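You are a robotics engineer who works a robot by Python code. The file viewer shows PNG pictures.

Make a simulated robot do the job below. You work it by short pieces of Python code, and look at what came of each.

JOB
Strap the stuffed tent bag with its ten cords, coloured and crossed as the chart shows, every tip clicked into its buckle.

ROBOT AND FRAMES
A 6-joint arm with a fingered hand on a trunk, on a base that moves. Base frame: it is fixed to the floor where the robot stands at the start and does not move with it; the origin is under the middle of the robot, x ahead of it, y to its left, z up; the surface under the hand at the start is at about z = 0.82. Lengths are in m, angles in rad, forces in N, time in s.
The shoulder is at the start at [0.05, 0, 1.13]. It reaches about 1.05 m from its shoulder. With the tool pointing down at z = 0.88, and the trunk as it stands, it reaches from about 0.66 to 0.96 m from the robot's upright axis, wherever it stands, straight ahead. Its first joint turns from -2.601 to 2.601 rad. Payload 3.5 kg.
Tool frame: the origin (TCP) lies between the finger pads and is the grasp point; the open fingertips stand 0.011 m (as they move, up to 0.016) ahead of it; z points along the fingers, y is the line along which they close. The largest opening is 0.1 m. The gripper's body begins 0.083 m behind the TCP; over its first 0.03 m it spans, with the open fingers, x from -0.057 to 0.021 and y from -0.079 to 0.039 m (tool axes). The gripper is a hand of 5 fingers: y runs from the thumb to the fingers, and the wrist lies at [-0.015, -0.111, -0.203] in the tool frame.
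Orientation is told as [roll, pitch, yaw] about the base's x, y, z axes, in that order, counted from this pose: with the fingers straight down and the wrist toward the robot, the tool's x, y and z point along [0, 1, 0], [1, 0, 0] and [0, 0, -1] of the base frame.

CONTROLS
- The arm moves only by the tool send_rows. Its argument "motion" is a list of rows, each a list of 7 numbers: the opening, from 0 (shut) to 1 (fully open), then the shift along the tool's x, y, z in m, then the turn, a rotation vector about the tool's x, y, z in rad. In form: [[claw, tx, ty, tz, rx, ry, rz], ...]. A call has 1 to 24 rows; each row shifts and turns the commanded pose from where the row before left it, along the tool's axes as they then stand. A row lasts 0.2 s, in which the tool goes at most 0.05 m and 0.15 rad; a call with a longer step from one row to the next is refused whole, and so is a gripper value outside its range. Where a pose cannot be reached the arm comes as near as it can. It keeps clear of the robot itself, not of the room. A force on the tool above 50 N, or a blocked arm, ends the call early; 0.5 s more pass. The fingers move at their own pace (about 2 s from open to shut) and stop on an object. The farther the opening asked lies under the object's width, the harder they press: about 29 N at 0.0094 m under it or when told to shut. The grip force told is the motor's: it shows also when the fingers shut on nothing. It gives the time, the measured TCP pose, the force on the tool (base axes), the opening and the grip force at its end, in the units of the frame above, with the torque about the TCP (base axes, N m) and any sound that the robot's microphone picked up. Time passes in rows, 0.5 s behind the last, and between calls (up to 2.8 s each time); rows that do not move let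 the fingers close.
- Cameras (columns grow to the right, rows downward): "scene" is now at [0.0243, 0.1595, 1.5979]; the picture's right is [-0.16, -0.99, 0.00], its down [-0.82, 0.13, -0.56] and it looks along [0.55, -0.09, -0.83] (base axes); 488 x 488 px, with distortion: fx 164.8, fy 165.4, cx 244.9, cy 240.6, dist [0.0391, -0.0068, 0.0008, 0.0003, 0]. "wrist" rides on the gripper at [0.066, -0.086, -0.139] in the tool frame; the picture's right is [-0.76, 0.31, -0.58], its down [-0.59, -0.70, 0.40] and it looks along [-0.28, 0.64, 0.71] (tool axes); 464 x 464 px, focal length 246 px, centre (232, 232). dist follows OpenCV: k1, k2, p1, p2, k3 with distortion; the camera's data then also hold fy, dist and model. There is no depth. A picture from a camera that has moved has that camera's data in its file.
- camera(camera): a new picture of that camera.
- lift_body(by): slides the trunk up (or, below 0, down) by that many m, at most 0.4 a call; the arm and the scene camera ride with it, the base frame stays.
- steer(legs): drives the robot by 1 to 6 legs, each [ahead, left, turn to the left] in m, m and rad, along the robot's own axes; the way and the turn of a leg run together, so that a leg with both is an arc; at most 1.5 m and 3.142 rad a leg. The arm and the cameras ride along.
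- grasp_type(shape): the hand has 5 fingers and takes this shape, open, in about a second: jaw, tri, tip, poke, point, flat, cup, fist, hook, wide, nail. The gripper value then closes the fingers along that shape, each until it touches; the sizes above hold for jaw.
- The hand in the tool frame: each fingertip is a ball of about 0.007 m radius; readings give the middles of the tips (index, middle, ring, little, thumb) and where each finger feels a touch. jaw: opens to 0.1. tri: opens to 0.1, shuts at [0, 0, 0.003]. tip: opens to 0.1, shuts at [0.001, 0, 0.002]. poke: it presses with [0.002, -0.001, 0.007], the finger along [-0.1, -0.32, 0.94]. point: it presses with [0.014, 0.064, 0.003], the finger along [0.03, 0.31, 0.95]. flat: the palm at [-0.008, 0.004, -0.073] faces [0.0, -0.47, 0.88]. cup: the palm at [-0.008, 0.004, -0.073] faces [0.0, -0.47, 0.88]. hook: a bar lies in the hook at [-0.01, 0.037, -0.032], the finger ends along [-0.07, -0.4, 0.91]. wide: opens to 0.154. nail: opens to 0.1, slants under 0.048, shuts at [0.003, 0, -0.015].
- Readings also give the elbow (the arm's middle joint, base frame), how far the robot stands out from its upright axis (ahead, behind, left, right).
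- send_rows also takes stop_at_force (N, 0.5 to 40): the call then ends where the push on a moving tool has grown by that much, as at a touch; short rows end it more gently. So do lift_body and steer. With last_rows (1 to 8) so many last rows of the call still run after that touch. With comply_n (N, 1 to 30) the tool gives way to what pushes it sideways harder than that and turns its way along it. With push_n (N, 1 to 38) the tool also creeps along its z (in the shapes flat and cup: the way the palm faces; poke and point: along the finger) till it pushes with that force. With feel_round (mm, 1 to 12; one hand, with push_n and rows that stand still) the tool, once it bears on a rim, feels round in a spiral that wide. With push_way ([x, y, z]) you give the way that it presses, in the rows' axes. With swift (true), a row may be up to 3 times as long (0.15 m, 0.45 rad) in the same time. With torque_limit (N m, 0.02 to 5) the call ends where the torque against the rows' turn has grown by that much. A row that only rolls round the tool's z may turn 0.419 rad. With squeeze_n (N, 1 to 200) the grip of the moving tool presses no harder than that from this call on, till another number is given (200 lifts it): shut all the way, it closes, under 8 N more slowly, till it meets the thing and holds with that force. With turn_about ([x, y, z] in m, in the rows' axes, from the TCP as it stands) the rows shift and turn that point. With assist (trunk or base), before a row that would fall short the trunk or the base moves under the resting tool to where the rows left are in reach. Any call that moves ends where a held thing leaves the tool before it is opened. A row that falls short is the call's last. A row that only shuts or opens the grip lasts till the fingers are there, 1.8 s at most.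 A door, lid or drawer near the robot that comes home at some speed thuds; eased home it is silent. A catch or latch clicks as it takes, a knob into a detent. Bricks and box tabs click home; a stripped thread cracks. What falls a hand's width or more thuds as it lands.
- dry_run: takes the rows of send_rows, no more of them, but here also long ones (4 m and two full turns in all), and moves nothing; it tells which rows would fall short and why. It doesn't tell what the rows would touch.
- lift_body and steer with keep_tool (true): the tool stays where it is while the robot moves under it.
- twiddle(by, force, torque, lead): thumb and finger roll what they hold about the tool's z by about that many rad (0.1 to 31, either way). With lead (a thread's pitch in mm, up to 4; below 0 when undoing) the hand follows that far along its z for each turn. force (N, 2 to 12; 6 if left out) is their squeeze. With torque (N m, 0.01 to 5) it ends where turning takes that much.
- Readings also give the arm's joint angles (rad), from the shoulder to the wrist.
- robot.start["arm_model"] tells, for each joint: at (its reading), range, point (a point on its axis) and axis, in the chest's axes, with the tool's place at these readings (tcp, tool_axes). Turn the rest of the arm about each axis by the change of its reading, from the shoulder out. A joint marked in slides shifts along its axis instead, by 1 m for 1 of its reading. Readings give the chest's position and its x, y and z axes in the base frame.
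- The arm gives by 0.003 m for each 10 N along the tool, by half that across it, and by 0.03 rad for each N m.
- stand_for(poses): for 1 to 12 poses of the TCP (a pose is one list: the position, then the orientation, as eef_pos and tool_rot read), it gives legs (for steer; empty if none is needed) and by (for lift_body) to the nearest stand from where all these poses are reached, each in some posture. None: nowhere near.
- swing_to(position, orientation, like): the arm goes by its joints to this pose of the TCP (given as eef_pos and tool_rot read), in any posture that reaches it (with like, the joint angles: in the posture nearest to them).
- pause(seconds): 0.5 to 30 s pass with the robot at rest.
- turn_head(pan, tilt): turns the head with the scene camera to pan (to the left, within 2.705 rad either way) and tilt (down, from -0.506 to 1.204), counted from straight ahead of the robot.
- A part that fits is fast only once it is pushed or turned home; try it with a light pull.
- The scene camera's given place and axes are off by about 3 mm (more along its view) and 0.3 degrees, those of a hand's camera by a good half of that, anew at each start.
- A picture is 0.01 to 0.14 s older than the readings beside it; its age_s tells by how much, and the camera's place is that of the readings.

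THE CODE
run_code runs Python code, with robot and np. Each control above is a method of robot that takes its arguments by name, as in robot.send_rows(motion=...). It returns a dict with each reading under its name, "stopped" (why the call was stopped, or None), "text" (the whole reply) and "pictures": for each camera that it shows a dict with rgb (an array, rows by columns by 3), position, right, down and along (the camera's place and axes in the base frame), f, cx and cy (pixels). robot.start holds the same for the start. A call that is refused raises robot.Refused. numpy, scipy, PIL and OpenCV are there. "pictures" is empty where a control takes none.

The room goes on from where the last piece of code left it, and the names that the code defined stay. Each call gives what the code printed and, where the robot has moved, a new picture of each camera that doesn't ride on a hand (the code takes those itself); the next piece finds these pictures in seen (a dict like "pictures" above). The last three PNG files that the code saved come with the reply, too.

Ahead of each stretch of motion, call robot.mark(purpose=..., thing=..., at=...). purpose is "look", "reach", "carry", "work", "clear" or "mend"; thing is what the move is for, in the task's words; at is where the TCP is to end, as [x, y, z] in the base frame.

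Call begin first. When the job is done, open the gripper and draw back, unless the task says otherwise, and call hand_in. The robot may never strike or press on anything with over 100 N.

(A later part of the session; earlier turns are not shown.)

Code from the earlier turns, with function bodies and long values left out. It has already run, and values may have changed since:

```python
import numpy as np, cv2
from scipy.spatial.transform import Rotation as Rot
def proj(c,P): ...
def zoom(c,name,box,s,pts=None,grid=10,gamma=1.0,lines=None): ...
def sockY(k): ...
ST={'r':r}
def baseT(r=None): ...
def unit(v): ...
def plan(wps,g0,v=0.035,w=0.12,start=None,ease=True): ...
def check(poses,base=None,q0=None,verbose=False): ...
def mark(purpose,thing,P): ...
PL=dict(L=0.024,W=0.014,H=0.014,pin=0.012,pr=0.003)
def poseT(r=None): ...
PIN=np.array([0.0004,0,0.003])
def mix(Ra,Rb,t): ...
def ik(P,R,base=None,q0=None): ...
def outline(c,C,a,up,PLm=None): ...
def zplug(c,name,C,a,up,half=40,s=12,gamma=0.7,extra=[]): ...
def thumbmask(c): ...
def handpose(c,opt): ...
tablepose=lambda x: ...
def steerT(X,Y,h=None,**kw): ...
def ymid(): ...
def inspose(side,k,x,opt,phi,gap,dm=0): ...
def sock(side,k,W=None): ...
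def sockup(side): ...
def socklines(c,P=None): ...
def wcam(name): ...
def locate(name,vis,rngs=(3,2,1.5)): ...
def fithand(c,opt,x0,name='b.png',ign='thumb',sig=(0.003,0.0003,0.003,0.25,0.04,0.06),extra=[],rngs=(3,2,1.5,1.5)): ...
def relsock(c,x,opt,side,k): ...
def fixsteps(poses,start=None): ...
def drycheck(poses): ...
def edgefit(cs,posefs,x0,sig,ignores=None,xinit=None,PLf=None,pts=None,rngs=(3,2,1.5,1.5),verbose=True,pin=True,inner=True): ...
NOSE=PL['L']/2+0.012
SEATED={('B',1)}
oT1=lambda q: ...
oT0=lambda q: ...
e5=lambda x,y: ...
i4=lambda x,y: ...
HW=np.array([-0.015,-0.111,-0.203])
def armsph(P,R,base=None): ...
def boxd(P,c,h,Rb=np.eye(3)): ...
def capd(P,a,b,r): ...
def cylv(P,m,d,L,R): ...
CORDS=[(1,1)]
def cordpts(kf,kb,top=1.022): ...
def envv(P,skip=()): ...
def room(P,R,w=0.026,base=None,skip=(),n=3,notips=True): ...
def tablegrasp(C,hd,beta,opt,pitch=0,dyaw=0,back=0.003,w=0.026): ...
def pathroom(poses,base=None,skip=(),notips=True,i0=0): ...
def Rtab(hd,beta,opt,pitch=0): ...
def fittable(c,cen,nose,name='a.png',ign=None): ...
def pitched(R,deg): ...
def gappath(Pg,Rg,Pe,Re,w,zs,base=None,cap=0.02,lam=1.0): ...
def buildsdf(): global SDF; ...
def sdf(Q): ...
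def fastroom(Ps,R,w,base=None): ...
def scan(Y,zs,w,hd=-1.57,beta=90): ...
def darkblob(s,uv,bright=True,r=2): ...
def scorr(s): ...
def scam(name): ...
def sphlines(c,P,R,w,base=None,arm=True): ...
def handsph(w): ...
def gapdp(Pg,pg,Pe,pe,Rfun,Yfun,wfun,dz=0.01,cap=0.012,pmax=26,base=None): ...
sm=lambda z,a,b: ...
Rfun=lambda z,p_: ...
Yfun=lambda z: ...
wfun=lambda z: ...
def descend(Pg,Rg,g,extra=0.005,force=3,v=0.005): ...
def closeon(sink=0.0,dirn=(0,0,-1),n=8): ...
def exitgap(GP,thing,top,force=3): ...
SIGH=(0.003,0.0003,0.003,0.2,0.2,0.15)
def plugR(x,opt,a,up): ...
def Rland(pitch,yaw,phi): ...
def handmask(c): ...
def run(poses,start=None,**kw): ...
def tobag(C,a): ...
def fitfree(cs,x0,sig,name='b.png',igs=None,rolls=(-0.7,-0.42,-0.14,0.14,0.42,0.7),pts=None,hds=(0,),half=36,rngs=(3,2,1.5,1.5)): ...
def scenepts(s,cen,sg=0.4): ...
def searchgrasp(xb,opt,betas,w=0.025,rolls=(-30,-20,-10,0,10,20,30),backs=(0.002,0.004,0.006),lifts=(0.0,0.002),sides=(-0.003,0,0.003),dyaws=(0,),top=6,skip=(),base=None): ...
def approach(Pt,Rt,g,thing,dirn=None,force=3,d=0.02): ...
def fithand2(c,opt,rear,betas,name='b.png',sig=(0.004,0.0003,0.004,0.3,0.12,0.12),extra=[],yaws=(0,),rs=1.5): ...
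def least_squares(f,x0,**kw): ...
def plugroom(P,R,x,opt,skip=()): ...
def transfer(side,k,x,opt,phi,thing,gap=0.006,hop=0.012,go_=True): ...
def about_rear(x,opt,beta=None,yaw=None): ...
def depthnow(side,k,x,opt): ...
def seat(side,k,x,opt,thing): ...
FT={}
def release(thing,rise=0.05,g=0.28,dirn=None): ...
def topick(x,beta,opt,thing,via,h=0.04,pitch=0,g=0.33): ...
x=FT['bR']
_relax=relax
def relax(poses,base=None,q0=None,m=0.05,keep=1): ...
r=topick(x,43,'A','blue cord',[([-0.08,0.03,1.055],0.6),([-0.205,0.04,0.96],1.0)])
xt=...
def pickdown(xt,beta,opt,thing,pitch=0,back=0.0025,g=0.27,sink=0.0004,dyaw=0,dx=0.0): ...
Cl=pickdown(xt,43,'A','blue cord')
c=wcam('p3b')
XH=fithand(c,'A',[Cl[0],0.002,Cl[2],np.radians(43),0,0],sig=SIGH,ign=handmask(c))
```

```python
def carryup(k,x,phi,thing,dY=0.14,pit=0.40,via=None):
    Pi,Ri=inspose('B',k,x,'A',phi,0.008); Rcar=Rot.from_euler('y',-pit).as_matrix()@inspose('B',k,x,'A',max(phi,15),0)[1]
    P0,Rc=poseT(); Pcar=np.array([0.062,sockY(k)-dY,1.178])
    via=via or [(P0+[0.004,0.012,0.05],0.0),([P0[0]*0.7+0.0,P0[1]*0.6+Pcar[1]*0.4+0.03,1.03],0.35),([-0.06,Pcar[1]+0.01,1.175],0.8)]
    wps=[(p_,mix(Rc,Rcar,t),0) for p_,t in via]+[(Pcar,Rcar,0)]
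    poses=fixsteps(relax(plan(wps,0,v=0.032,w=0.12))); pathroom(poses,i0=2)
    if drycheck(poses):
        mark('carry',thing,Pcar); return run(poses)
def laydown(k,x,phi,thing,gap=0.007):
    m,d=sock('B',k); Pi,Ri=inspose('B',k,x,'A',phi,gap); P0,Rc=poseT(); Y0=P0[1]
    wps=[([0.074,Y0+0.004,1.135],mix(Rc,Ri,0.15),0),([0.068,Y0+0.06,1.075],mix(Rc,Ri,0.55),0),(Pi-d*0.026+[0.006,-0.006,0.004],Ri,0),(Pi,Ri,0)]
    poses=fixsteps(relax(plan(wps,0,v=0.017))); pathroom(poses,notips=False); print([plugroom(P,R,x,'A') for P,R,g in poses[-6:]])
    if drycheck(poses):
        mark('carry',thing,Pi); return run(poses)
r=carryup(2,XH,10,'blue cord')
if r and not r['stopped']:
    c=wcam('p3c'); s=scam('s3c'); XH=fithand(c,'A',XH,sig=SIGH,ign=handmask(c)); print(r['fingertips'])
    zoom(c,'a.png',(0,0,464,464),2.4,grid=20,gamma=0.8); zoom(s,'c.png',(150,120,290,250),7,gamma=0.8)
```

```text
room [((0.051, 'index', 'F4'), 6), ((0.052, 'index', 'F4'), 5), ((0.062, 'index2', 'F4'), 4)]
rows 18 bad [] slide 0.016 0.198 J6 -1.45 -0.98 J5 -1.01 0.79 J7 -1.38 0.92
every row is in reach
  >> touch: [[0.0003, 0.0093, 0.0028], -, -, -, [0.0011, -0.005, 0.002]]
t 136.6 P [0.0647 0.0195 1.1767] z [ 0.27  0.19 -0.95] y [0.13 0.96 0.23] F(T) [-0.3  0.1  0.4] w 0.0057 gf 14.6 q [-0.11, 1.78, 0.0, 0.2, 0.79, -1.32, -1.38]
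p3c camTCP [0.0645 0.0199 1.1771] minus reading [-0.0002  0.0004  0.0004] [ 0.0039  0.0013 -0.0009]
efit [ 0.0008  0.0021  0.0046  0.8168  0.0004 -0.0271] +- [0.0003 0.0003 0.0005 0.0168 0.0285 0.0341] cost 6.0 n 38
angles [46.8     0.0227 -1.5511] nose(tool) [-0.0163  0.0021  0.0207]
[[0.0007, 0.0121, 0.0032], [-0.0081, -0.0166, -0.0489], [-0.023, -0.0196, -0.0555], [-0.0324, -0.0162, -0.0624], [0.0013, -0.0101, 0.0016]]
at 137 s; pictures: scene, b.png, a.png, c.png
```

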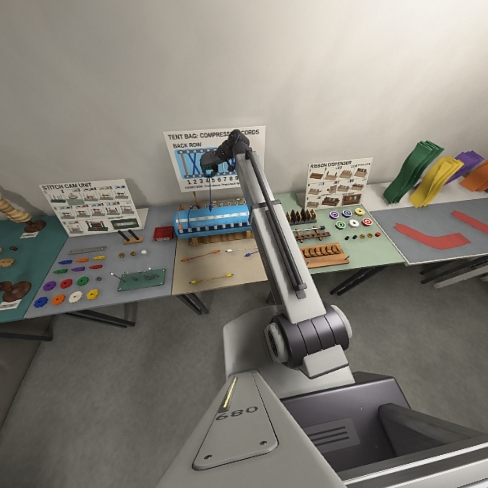

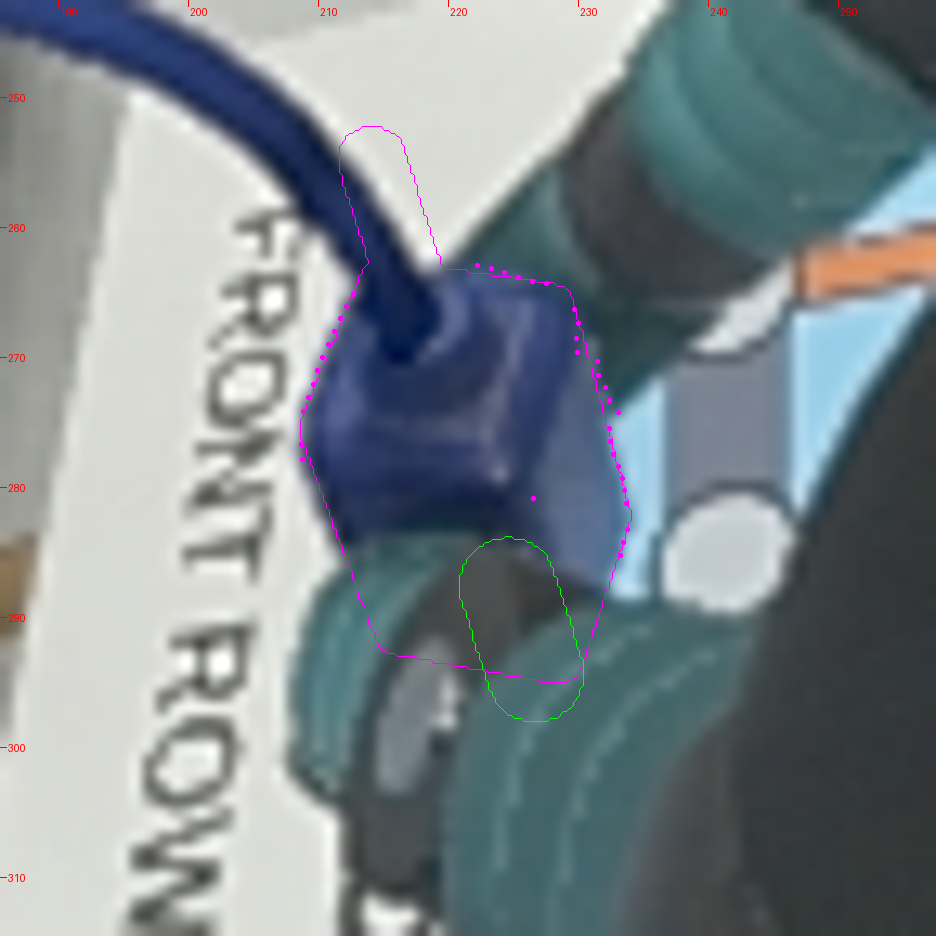

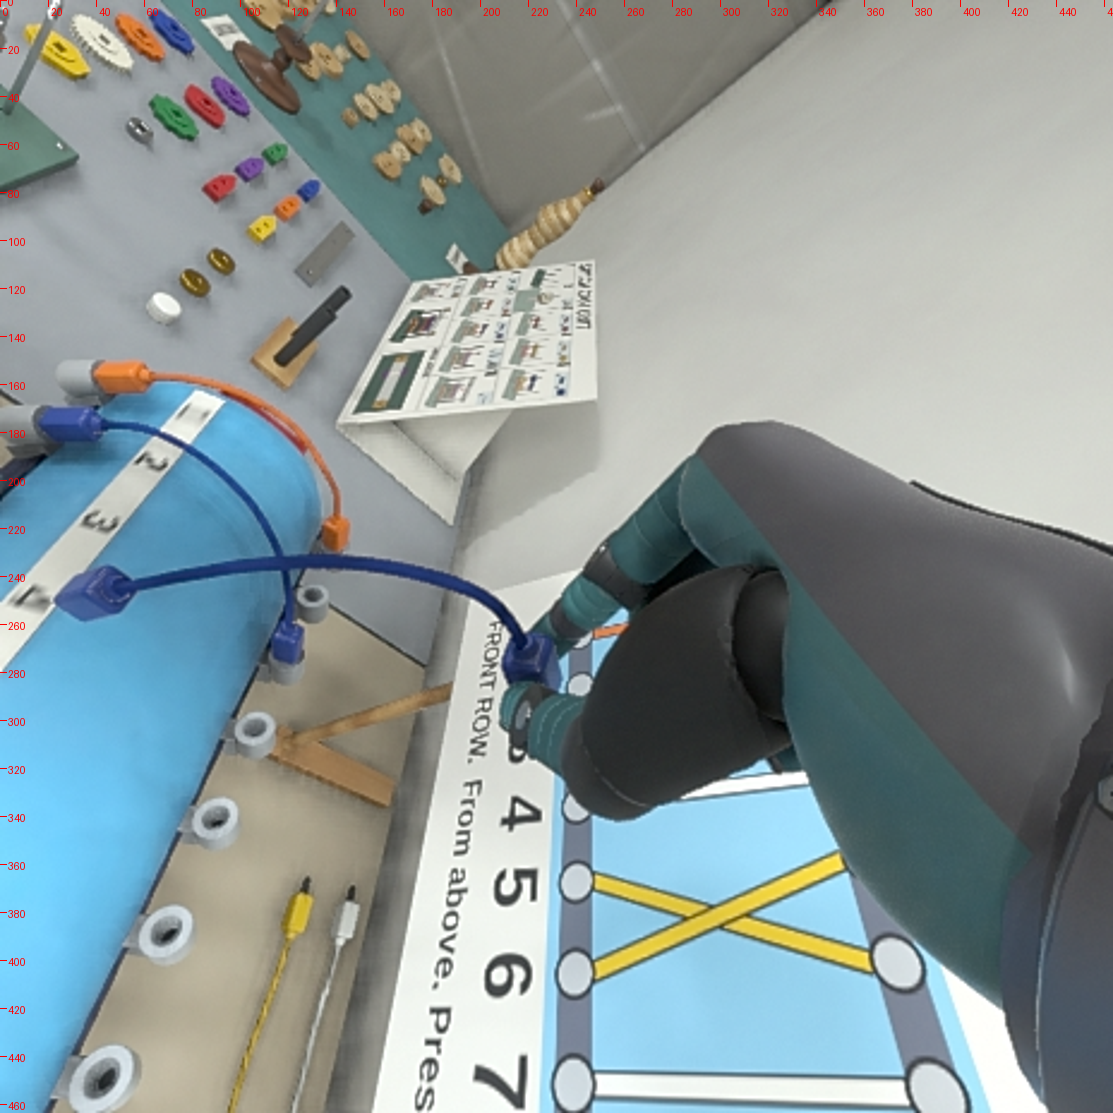

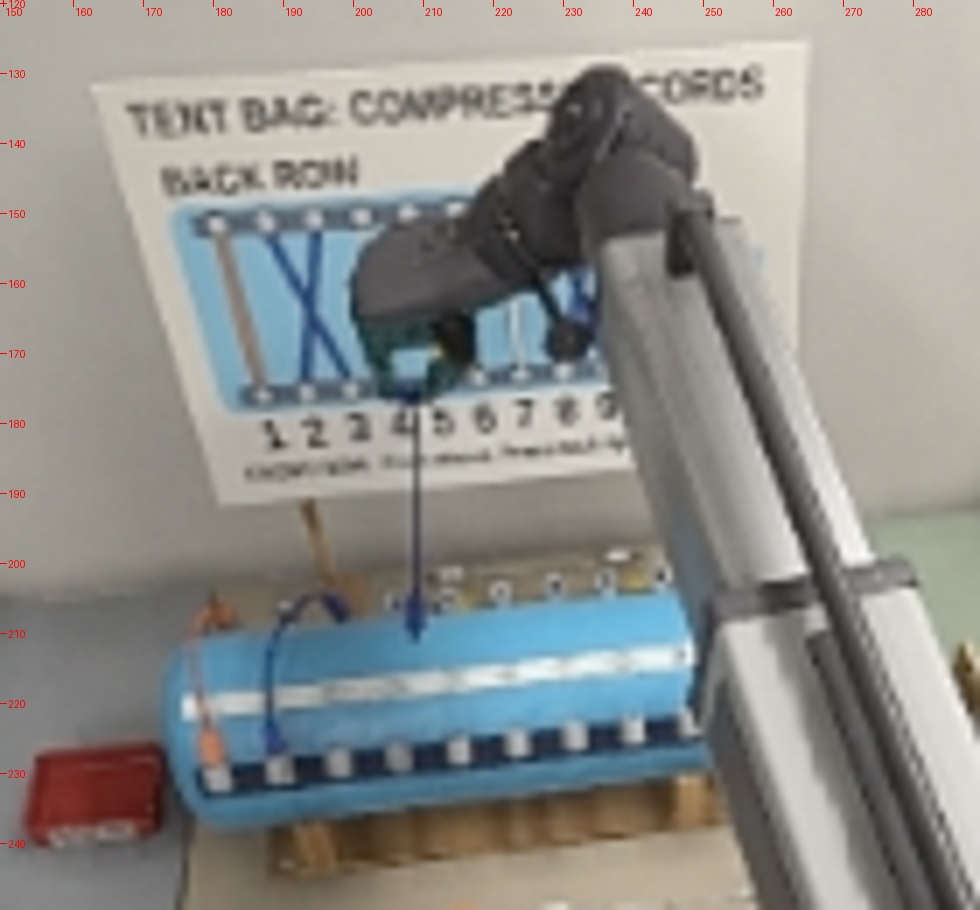

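```python
import inspect
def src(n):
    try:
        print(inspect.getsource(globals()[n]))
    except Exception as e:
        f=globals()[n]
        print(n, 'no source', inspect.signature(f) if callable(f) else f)
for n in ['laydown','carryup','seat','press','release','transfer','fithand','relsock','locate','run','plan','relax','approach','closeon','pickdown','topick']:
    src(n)
print(ST.keys(), XH, SEATED, CORDS)
```

```text
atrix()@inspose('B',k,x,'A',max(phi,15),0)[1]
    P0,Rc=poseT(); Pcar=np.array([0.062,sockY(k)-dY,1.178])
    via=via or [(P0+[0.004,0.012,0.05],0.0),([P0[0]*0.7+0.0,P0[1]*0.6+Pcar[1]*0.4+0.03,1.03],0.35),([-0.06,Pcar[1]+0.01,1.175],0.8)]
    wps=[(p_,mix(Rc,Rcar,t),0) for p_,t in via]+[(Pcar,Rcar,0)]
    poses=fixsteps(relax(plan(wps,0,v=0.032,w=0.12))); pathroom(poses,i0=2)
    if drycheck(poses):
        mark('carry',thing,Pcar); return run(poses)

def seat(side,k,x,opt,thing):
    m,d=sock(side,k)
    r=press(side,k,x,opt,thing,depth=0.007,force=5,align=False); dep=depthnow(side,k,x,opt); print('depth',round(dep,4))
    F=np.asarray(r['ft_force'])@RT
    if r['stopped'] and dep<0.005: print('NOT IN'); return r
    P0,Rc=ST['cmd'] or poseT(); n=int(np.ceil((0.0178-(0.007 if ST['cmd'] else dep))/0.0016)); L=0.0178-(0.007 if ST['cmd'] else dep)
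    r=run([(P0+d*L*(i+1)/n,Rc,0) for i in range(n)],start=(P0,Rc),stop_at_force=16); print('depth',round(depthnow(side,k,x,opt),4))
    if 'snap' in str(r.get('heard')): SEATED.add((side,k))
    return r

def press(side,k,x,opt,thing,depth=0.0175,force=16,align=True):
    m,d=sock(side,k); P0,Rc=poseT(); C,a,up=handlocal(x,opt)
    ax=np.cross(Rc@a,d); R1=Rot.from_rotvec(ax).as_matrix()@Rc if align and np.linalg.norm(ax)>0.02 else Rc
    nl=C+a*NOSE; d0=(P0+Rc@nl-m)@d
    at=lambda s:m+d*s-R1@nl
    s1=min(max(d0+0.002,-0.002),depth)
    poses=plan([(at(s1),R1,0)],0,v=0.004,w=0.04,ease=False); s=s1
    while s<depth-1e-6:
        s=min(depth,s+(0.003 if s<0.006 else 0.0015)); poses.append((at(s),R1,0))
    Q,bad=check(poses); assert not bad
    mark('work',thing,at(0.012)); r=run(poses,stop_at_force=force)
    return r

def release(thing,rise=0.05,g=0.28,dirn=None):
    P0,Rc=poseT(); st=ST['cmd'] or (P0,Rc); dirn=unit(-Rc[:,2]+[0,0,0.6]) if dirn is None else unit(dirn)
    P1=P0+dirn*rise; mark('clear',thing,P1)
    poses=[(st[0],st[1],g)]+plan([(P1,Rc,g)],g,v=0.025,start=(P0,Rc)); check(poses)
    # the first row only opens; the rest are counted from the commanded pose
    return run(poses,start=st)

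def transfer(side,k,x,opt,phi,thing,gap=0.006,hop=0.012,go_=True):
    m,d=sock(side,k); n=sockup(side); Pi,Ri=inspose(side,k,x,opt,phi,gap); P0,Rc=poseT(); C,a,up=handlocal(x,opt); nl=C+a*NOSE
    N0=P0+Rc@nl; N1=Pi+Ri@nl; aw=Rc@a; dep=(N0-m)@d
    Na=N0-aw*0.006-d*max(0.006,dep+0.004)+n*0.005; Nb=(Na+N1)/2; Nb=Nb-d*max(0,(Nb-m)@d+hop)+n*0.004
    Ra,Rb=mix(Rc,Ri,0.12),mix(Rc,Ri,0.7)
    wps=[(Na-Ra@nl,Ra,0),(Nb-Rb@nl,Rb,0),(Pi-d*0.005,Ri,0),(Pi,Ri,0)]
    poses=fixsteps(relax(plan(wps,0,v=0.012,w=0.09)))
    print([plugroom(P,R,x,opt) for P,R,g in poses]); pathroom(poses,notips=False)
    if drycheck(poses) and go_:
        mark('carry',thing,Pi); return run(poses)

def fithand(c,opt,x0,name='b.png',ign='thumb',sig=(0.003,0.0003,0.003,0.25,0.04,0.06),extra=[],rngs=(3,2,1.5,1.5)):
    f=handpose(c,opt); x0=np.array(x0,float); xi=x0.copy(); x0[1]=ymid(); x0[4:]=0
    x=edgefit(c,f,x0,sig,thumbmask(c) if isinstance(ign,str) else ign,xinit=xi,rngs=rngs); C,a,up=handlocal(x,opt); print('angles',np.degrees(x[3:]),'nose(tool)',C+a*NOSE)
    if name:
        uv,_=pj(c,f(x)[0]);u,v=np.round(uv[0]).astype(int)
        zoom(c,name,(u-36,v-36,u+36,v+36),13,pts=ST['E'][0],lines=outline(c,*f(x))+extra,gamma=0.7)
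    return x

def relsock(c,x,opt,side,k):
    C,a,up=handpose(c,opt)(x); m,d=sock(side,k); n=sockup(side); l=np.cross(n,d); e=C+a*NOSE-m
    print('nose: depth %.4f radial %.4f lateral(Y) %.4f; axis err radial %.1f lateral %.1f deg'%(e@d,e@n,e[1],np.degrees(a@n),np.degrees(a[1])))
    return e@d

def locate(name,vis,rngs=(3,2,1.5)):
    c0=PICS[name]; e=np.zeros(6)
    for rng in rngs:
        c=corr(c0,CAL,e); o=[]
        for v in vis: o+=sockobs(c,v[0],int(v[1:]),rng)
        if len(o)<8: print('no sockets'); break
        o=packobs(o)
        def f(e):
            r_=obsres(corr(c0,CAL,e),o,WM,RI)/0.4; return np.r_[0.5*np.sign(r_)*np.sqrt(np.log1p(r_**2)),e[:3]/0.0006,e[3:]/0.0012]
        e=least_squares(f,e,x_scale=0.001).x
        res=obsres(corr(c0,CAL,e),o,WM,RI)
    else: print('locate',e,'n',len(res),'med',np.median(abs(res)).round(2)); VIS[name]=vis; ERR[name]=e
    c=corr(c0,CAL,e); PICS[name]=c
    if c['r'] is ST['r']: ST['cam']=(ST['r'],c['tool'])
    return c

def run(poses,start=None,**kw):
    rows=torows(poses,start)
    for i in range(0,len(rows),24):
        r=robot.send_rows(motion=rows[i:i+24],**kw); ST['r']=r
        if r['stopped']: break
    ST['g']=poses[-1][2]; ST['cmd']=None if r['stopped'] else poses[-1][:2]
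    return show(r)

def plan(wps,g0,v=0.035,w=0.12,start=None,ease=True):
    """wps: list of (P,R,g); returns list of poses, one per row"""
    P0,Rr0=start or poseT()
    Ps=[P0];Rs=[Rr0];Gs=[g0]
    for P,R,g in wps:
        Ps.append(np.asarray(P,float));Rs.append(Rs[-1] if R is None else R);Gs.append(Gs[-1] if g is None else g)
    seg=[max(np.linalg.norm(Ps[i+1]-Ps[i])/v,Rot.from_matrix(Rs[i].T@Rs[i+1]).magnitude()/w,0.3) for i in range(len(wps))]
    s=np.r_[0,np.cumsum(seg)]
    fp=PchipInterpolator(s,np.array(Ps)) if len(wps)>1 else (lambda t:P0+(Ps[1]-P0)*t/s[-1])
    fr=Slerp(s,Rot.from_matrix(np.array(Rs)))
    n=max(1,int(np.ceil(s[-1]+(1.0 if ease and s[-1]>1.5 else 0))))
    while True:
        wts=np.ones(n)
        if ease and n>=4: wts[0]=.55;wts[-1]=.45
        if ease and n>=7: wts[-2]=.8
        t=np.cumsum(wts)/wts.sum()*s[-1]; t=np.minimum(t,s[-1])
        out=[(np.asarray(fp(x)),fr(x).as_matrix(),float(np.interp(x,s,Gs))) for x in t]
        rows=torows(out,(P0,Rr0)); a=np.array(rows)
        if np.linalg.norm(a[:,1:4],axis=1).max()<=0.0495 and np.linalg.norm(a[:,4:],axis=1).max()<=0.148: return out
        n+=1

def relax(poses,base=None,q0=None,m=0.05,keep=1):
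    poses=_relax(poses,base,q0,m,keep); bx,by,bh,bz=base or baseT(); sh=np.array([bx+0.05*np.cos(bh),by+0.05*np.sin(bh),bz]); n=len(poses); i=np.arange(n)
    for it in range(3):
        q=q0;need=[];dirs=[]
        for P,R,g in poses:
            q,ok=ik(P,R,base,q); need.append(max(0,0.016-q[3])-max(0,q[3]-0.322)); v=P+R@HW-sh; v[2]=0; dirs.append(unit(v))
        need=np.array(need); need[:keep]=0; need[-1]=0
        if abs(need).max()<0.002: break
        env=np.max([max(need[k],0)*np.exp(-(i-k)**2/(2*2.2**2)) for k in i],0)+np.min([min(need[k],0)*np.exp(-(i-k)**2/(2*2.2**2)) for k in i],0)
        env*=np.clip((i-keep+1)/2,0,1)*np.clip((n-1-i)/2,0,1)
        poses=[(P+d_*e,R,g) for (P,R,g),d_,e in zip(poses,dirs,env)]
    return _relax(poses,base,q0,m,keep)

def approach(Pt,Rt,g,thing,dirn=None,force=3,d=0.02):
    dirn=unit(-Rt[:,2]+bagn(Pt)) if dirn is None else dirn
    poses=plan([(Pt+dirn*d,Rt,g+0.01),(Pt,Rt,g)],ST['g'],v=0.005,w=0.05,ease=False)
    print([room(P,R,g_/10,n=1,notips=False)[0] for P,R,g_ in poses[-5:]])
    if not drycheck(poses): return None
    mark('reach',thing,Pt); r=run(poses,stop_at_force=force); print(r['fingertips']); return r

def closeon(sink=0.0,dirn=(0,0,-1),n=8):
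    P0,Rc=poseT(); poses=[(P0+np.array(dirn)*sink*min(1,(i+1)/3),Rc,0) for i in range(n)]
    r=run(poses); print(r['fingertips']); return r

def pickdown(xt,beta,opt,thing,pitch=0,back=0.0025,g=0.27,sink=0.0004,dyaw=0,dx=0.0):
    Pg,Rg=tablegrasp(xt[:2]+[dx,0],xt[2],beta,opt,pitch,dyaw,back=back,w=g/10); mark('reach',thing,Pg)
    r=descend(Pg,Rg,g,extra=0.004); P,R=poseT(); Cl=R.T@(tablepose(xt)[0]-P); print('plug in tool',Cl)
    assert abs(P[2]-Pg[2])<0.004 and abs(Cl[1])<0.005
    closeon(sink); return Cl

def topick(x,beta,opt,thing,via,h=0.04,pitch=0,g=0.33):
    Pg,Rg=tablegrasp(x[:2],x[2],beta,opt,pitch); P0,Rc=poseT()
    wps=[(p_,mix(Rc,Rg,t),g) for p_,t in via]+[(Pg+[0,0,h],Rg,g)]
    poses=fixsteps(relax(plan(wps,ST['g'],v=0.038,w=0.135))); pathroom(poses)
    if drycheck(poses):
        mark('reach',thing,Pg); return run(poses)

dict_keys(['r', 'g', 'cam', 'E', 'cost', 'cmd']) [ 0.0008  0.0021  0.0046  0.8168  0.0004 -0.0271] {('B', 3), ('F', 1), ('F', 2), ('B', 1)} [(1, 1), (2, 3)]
at 137 s; pictures: none, as the robot has not moved
```

```python
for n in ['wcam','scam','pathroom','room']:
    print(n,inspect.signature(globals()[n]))
r=laydown(2,XH,10,'blue cord')
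c=wcam('c3_lay'); zoom(c,'a.png',(0,0,464,464),2,lines=socklines(c))
```

```text
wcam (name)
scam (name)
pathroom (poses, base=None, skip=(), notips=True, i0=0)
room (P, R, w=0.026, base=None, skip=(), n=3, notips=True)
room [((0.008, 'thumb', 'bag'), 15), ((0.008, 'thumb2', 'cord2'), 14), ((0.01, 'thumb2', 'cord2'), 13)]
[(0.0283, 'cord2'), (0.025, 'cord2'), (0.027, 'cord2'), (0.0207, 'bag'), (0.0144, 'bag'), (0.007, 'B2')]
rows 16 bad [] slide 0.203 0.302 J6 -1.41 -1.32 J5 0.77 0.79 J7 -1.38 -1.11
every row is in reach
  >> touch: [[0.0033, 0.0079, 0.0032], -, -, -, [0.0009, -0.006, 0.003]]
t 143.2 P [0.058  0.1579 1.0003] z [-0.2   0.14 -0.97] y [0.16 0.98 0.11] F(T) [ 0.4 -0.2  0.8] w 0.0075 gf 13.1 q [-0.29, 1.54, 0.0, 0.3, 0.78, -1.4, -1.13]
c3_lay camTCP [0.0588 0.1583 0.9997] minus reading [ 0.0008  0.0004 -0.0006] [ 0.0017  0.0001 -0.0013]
at 143 s; pictures: scene, a.png
```

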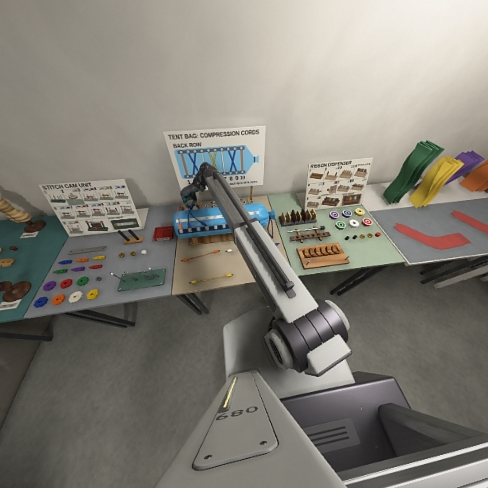

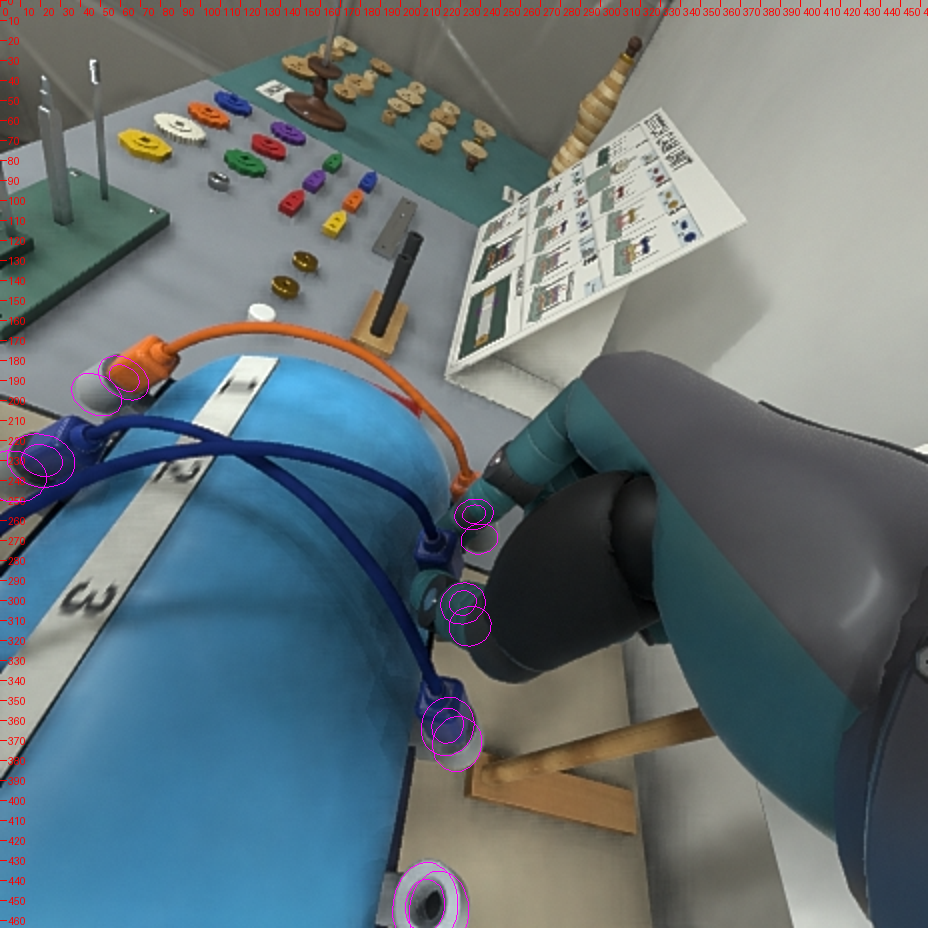

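```python
c=locate('c3_lay',['B4'])
x=fithand(c,'A',XH,sig=SIGH,ign=handmask(c),extra=socklines(c))
relsock(c,x,'A','B',2); relsock(c,XH,'A','B',2)
print(x,XH)
```

```text
locate [-0.0002 -0.0006 -0.0002 -0.0004  0.0002 -0.0002] n 38 med 0.1
efit [ 0.0017  0.001   0.0047  0.722   0.0493 -0.0608] +- [0.0003 0.0003 0.0006 0.016  0.0407 0.0314] cost 14.0 n 37
angles [41.3677  2.8248 -3.4856] nose(tool) [-0.0138  0.0021  0.0223]
nose: depth -0.0080 radial -0.0053 lateral(Y) 0.0003; axis err radial -5.0 lateral 3.6 deg
nose: depth -0.0073 radial -0.0024 lateral(Y) -0.0002; axis err radial -0.2 lateral -0.2 deg
[ 0.0017  0.001   0.0047  0.722   0.0493 -0.0608] [ 0.0008  0.0021  0.0046  0.8168  0.0004 -0.0271]
at 143 s; pictures: b.png
```

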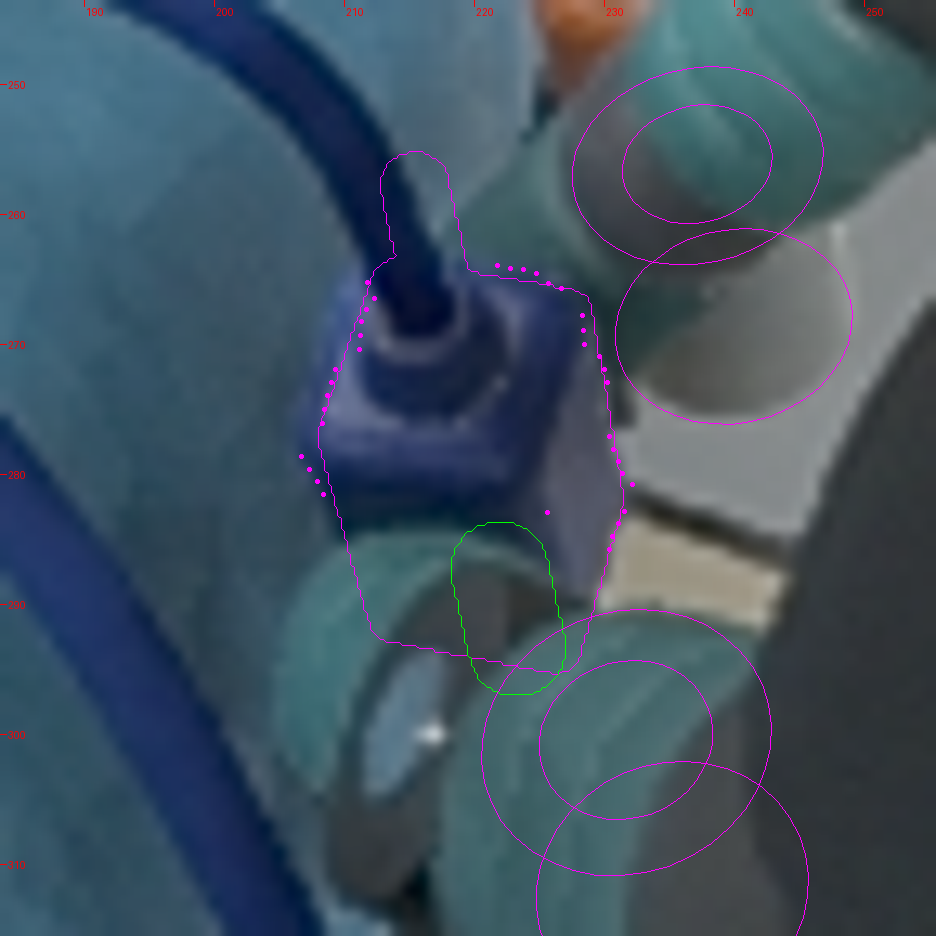

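```python
zoom(c,'a.png',(190,250,250,310),16,lines=outline(c,*handpose(c,'A')(XH)),gamma=0.6)
zoom(c,'c.png',(190,250,250,310),16,gamma=0.5)
x2=fithand2(c,'A',np.array([217.0,272.0]),[35,42,48,55,62],yaws=(-6,0,6))
relsock(c,x2,'A','B',2); print(ymid(), PIN, NOSE, PL)
```

```text
-7.7 [0.0026 0.001  0.0046] [46.1  3.1 -3.4]
   -7.5 [0.0026 0.001  0.0046] [46.   3.2 -3.1]
   -3.8 [0.0047 0.001  0.0058] [29.3  2.1 -4.2]
efit [ 0.0026  0.001   0.0045  0.8034  0.0602 -0.0562] +- [0.0003 0.0003 0.0005 0.0142 0.0273 0.0327] cost 8.2 n 39
angles [46.0323  3.4512 -3.2172] nose(tool) [-0.0142  0.0024  0.0208]
nose: depth -0.0087 radial -0.0039 lateral(Y) 0.0003; axis err radial -0.3 lateral 3.3 deg
0.0009500000000000003 [0.0004 0.     0.003 ] 0.0235 {'L': 0.023, 'W': 0.0127, 'H': 0.0127, 'pin': 0.0125, 'pr': 0.0028, 'rr': 0.0015, 'nr': 0.0035, 'nl': 0.004, 'cr': 0.002}
at 143 s; pictures: a.png, c.png, b.png
```

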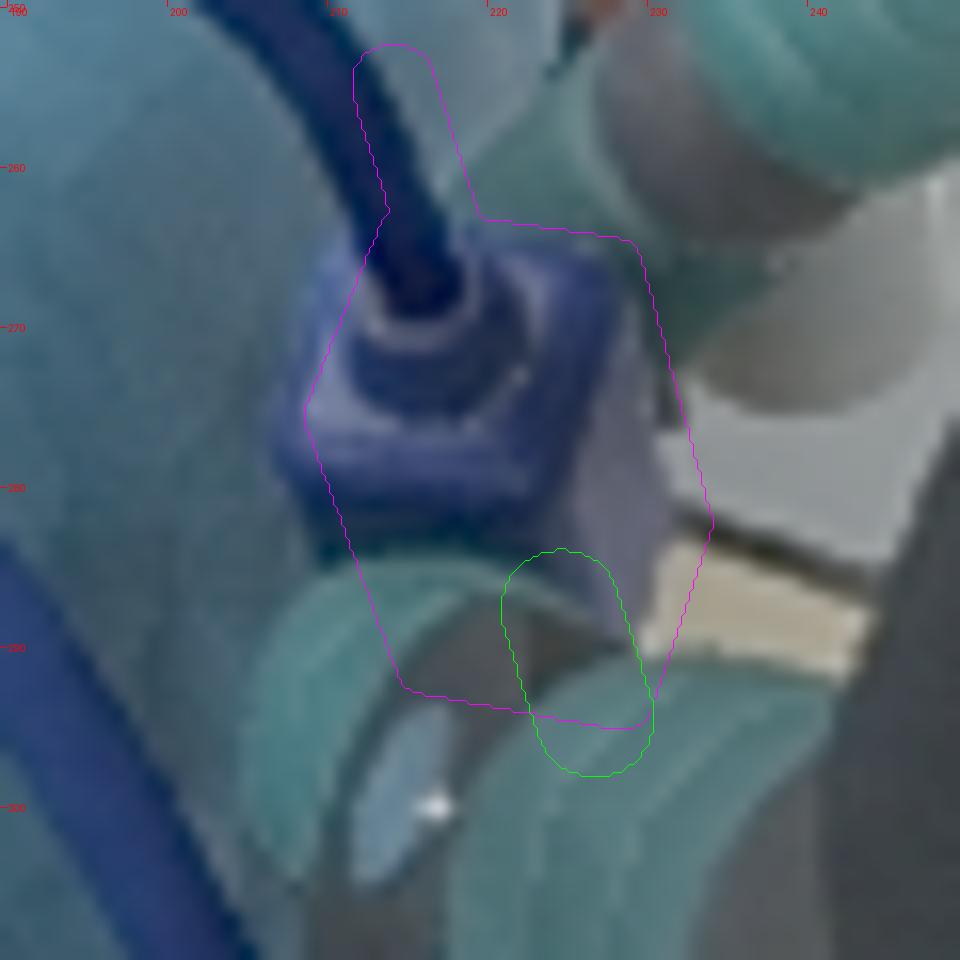

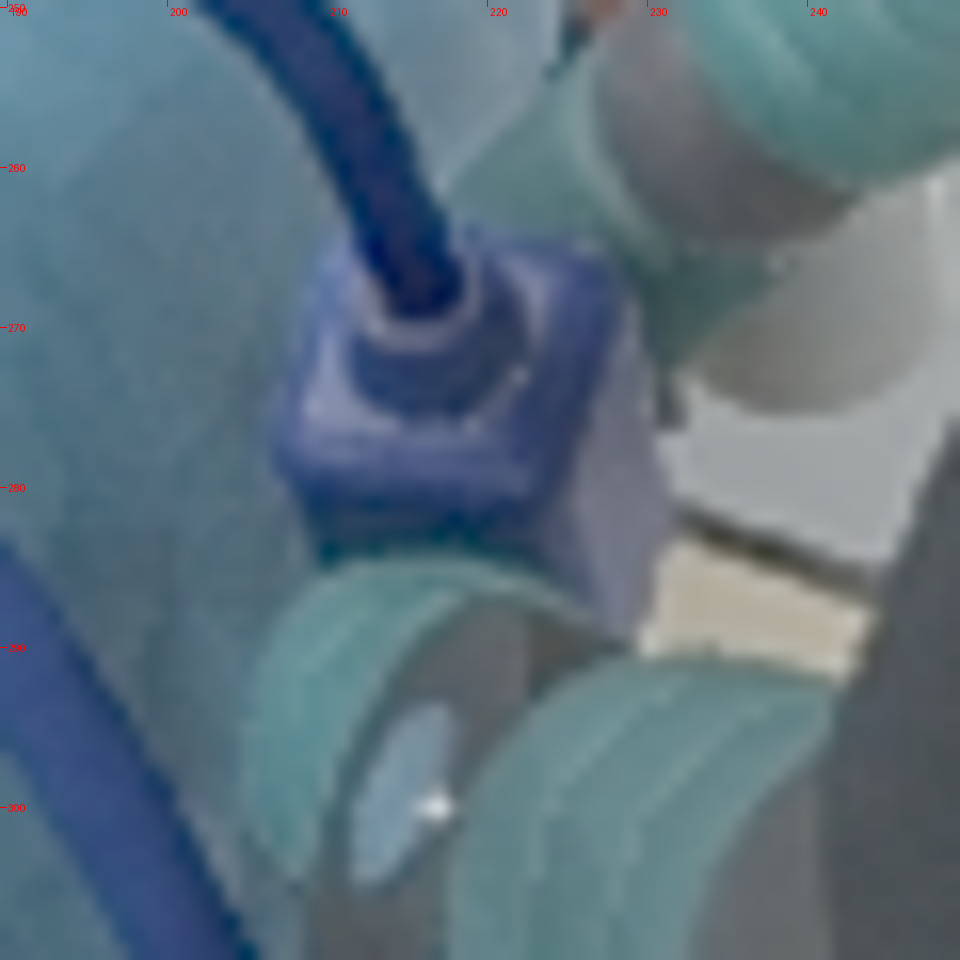

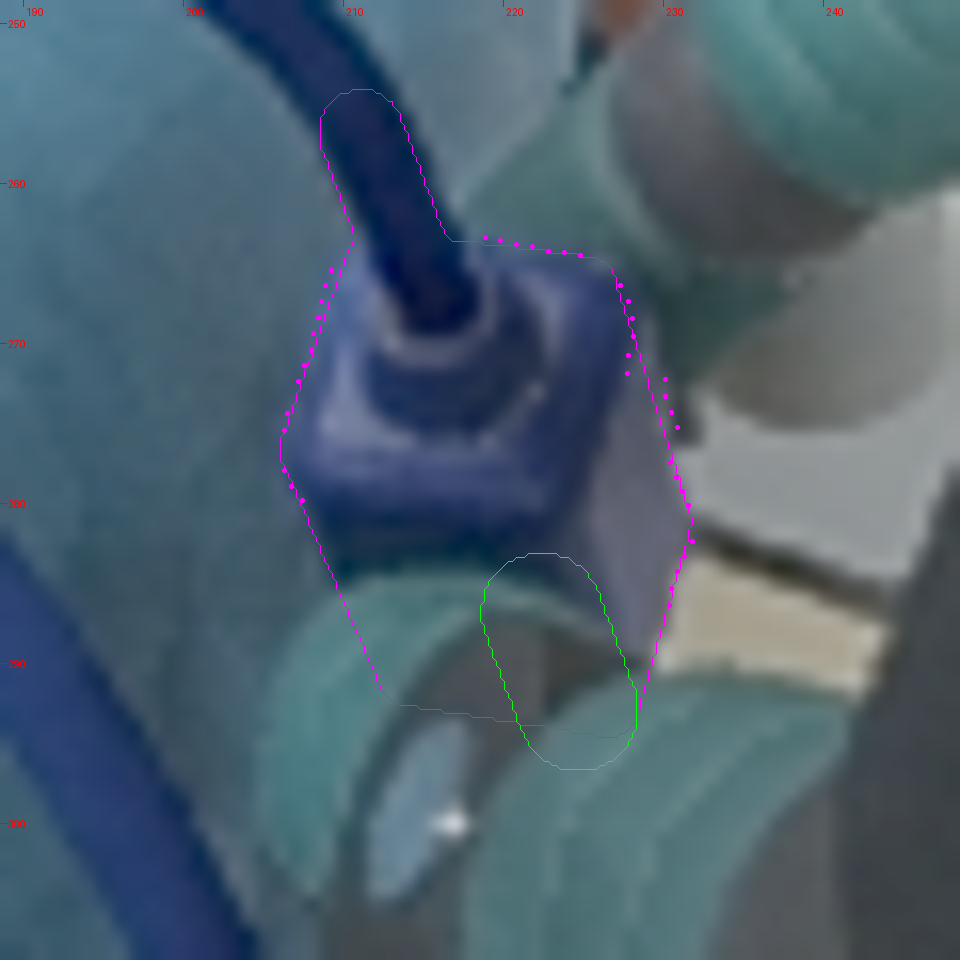

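```python
Pi,Ri=inspose('B',2,XH,'A',10,0.007); P,R=poseT(); print(Pi,P,c['tool'][0],ST['cmd'][0]); print(Rot.from_matrix(R@Ri.T).as_rotvec(), Rot.from_matrix(c['tool'][1]@R.T).as_rotvec())
m,d=sock('B',2); print(m,d,sockup('B'))
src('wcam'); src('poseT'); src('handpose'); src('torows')
```

```text
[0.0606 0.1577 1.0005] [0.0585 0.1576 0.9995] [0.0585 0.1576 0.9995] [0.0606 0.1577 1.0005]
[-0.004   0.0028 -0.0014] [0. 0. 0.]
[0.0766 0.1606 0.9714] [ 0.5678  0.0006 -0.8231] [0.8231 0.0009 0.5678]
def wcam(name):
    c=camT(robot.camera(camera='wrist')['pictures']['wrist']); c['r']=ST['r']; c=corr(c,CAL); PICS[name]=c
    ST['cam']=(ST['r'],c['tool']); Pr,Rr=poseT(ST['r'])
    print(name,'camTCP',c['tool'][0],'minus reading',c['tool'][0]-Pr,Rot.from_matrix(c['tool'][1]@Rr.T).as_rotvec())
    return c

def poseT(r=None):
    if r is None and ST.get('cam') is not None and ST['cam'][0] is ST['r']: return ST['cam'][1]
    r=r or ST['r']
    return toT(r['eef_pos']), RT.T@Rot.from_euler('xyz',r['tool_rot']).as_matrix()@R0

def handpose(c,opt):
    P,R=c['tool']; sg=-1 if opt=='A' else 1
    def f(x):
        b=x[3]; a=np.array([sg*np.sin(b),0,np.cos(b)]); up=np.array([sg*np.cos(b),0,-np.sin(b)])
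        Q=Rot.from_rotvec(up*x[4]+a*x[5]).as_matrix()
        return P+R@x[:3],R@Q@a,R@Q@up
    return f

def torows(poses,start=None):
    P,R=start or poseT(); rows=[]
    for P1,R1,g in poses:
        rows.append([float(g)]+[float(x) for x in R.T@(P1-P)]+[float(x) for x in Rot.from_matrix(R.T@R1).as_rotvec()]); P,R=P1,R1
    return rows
at 143 s; pictures: none, as the robot has not moved
```

```python
XH=x2.copy()
r=seat('B',2,XH,'A','blue cord')
c=wcam('c3_in'); zoom(c,'a.png',(130,200,330,400),5,gamma=0.7)
```

```text
rows 5 bad [] slide 0.304 0.313 J6 -1.39 -1.39 J5 0.78 0.78 J7 -1.13 -1.12
  >> touch: [[0.0016, 0.0098, 0.0035], -, -, -, [0.0008, -0.0045, 0.0016]]
  >> stopped in row 5: the force on the tool changed by as much as was asked; the commanded pose now lies on the row's line, as far along as the tool got
t 145.1 P [0.0691 0.1556 0.9898] z [-0.2   0.14 -0.97] y [0.16 0.98 0.11] F(T) [-1.1  1.8  2.2] w 0.0063 gf 23.3 q [-0.28, 1.52, 0.0, 0.31, 0.78, -1.39, -1.14]
depth 0.0053
  >> touch: [[0.0006, 0.0089, 0.0032], -, -, -, [0.0023, -0.0045, 0.0022]]
  >> heard: snap
t 147.2 P [0.0725 0.1574 0.9833] z [-0.2   0.15 -0.97] y [0.16 0.98 0.11] F(T) [-5.4  4.6  9. ] w 0.0059 gf 28.9 q [-0.28, 1.52, 0.0, 0.32, 0.78, -1.39, -1.15]
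depth 0.0125
c3_in camTCP [0.0736 0.1585 0.9819] minus reading [ 0.0011  0.0011 -0.0014] [ 0.0003  0.0014 -0.0011]
at 147 s; pictures: scene, a.png
```

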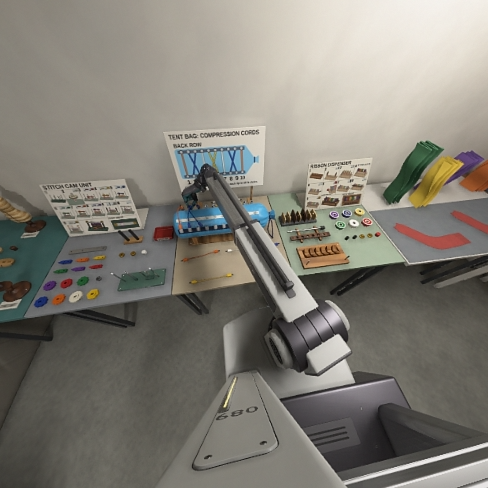

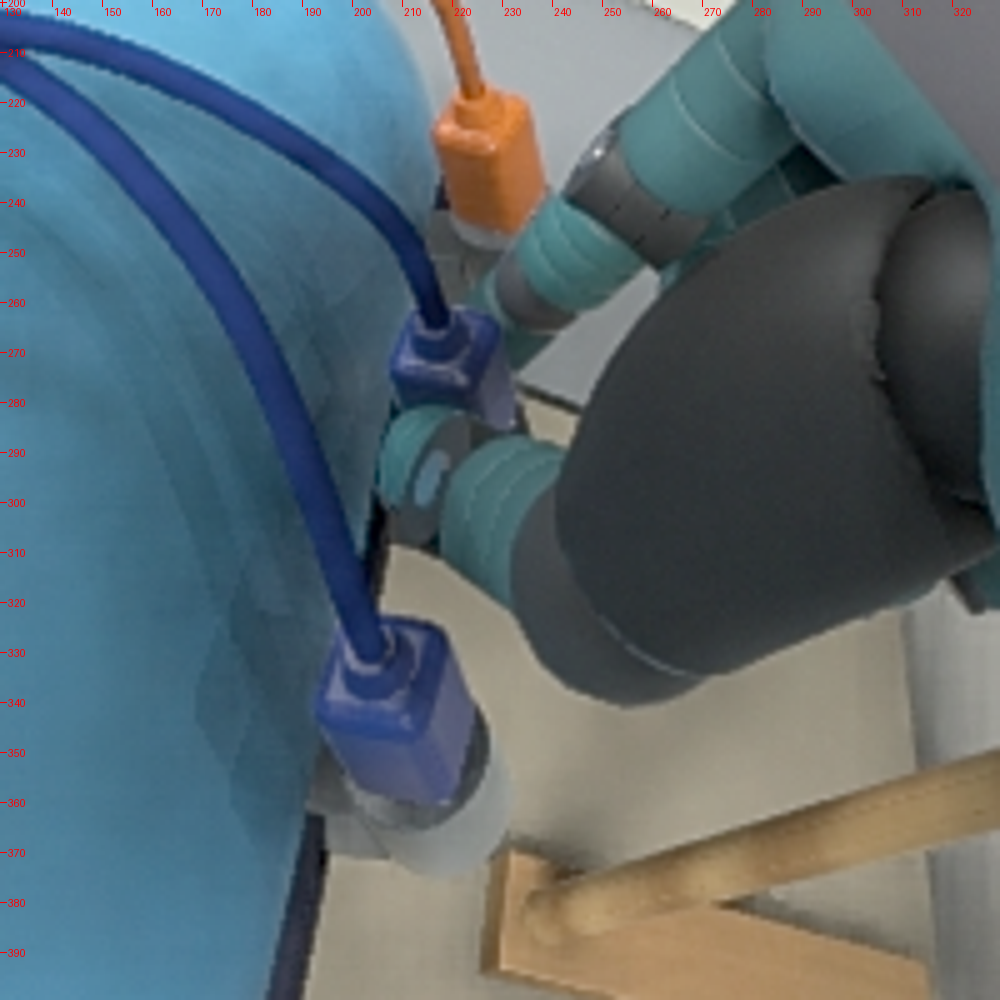

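```python
s=scam('s3_free'); 
uv=proj(s,np.array([sock('F',3)[0]]))[0]; print(uv)
u,v=np.round(uv).astype(int)
zoom(s,'a.png',(u-30,v-30,u+30,v+30),16,gamma=0.7)
zoom(s,'b.png',(u-30,v-30,u+30,v+30),16,gamma=0.7,lines=socklines(s))
zoom(c,'c.png',(0,0,464,464),2,lines=socklines(c))
```

```text
[197.9871 226.6049]
at 147 s; pictures: a.png, b.png, c.png
```

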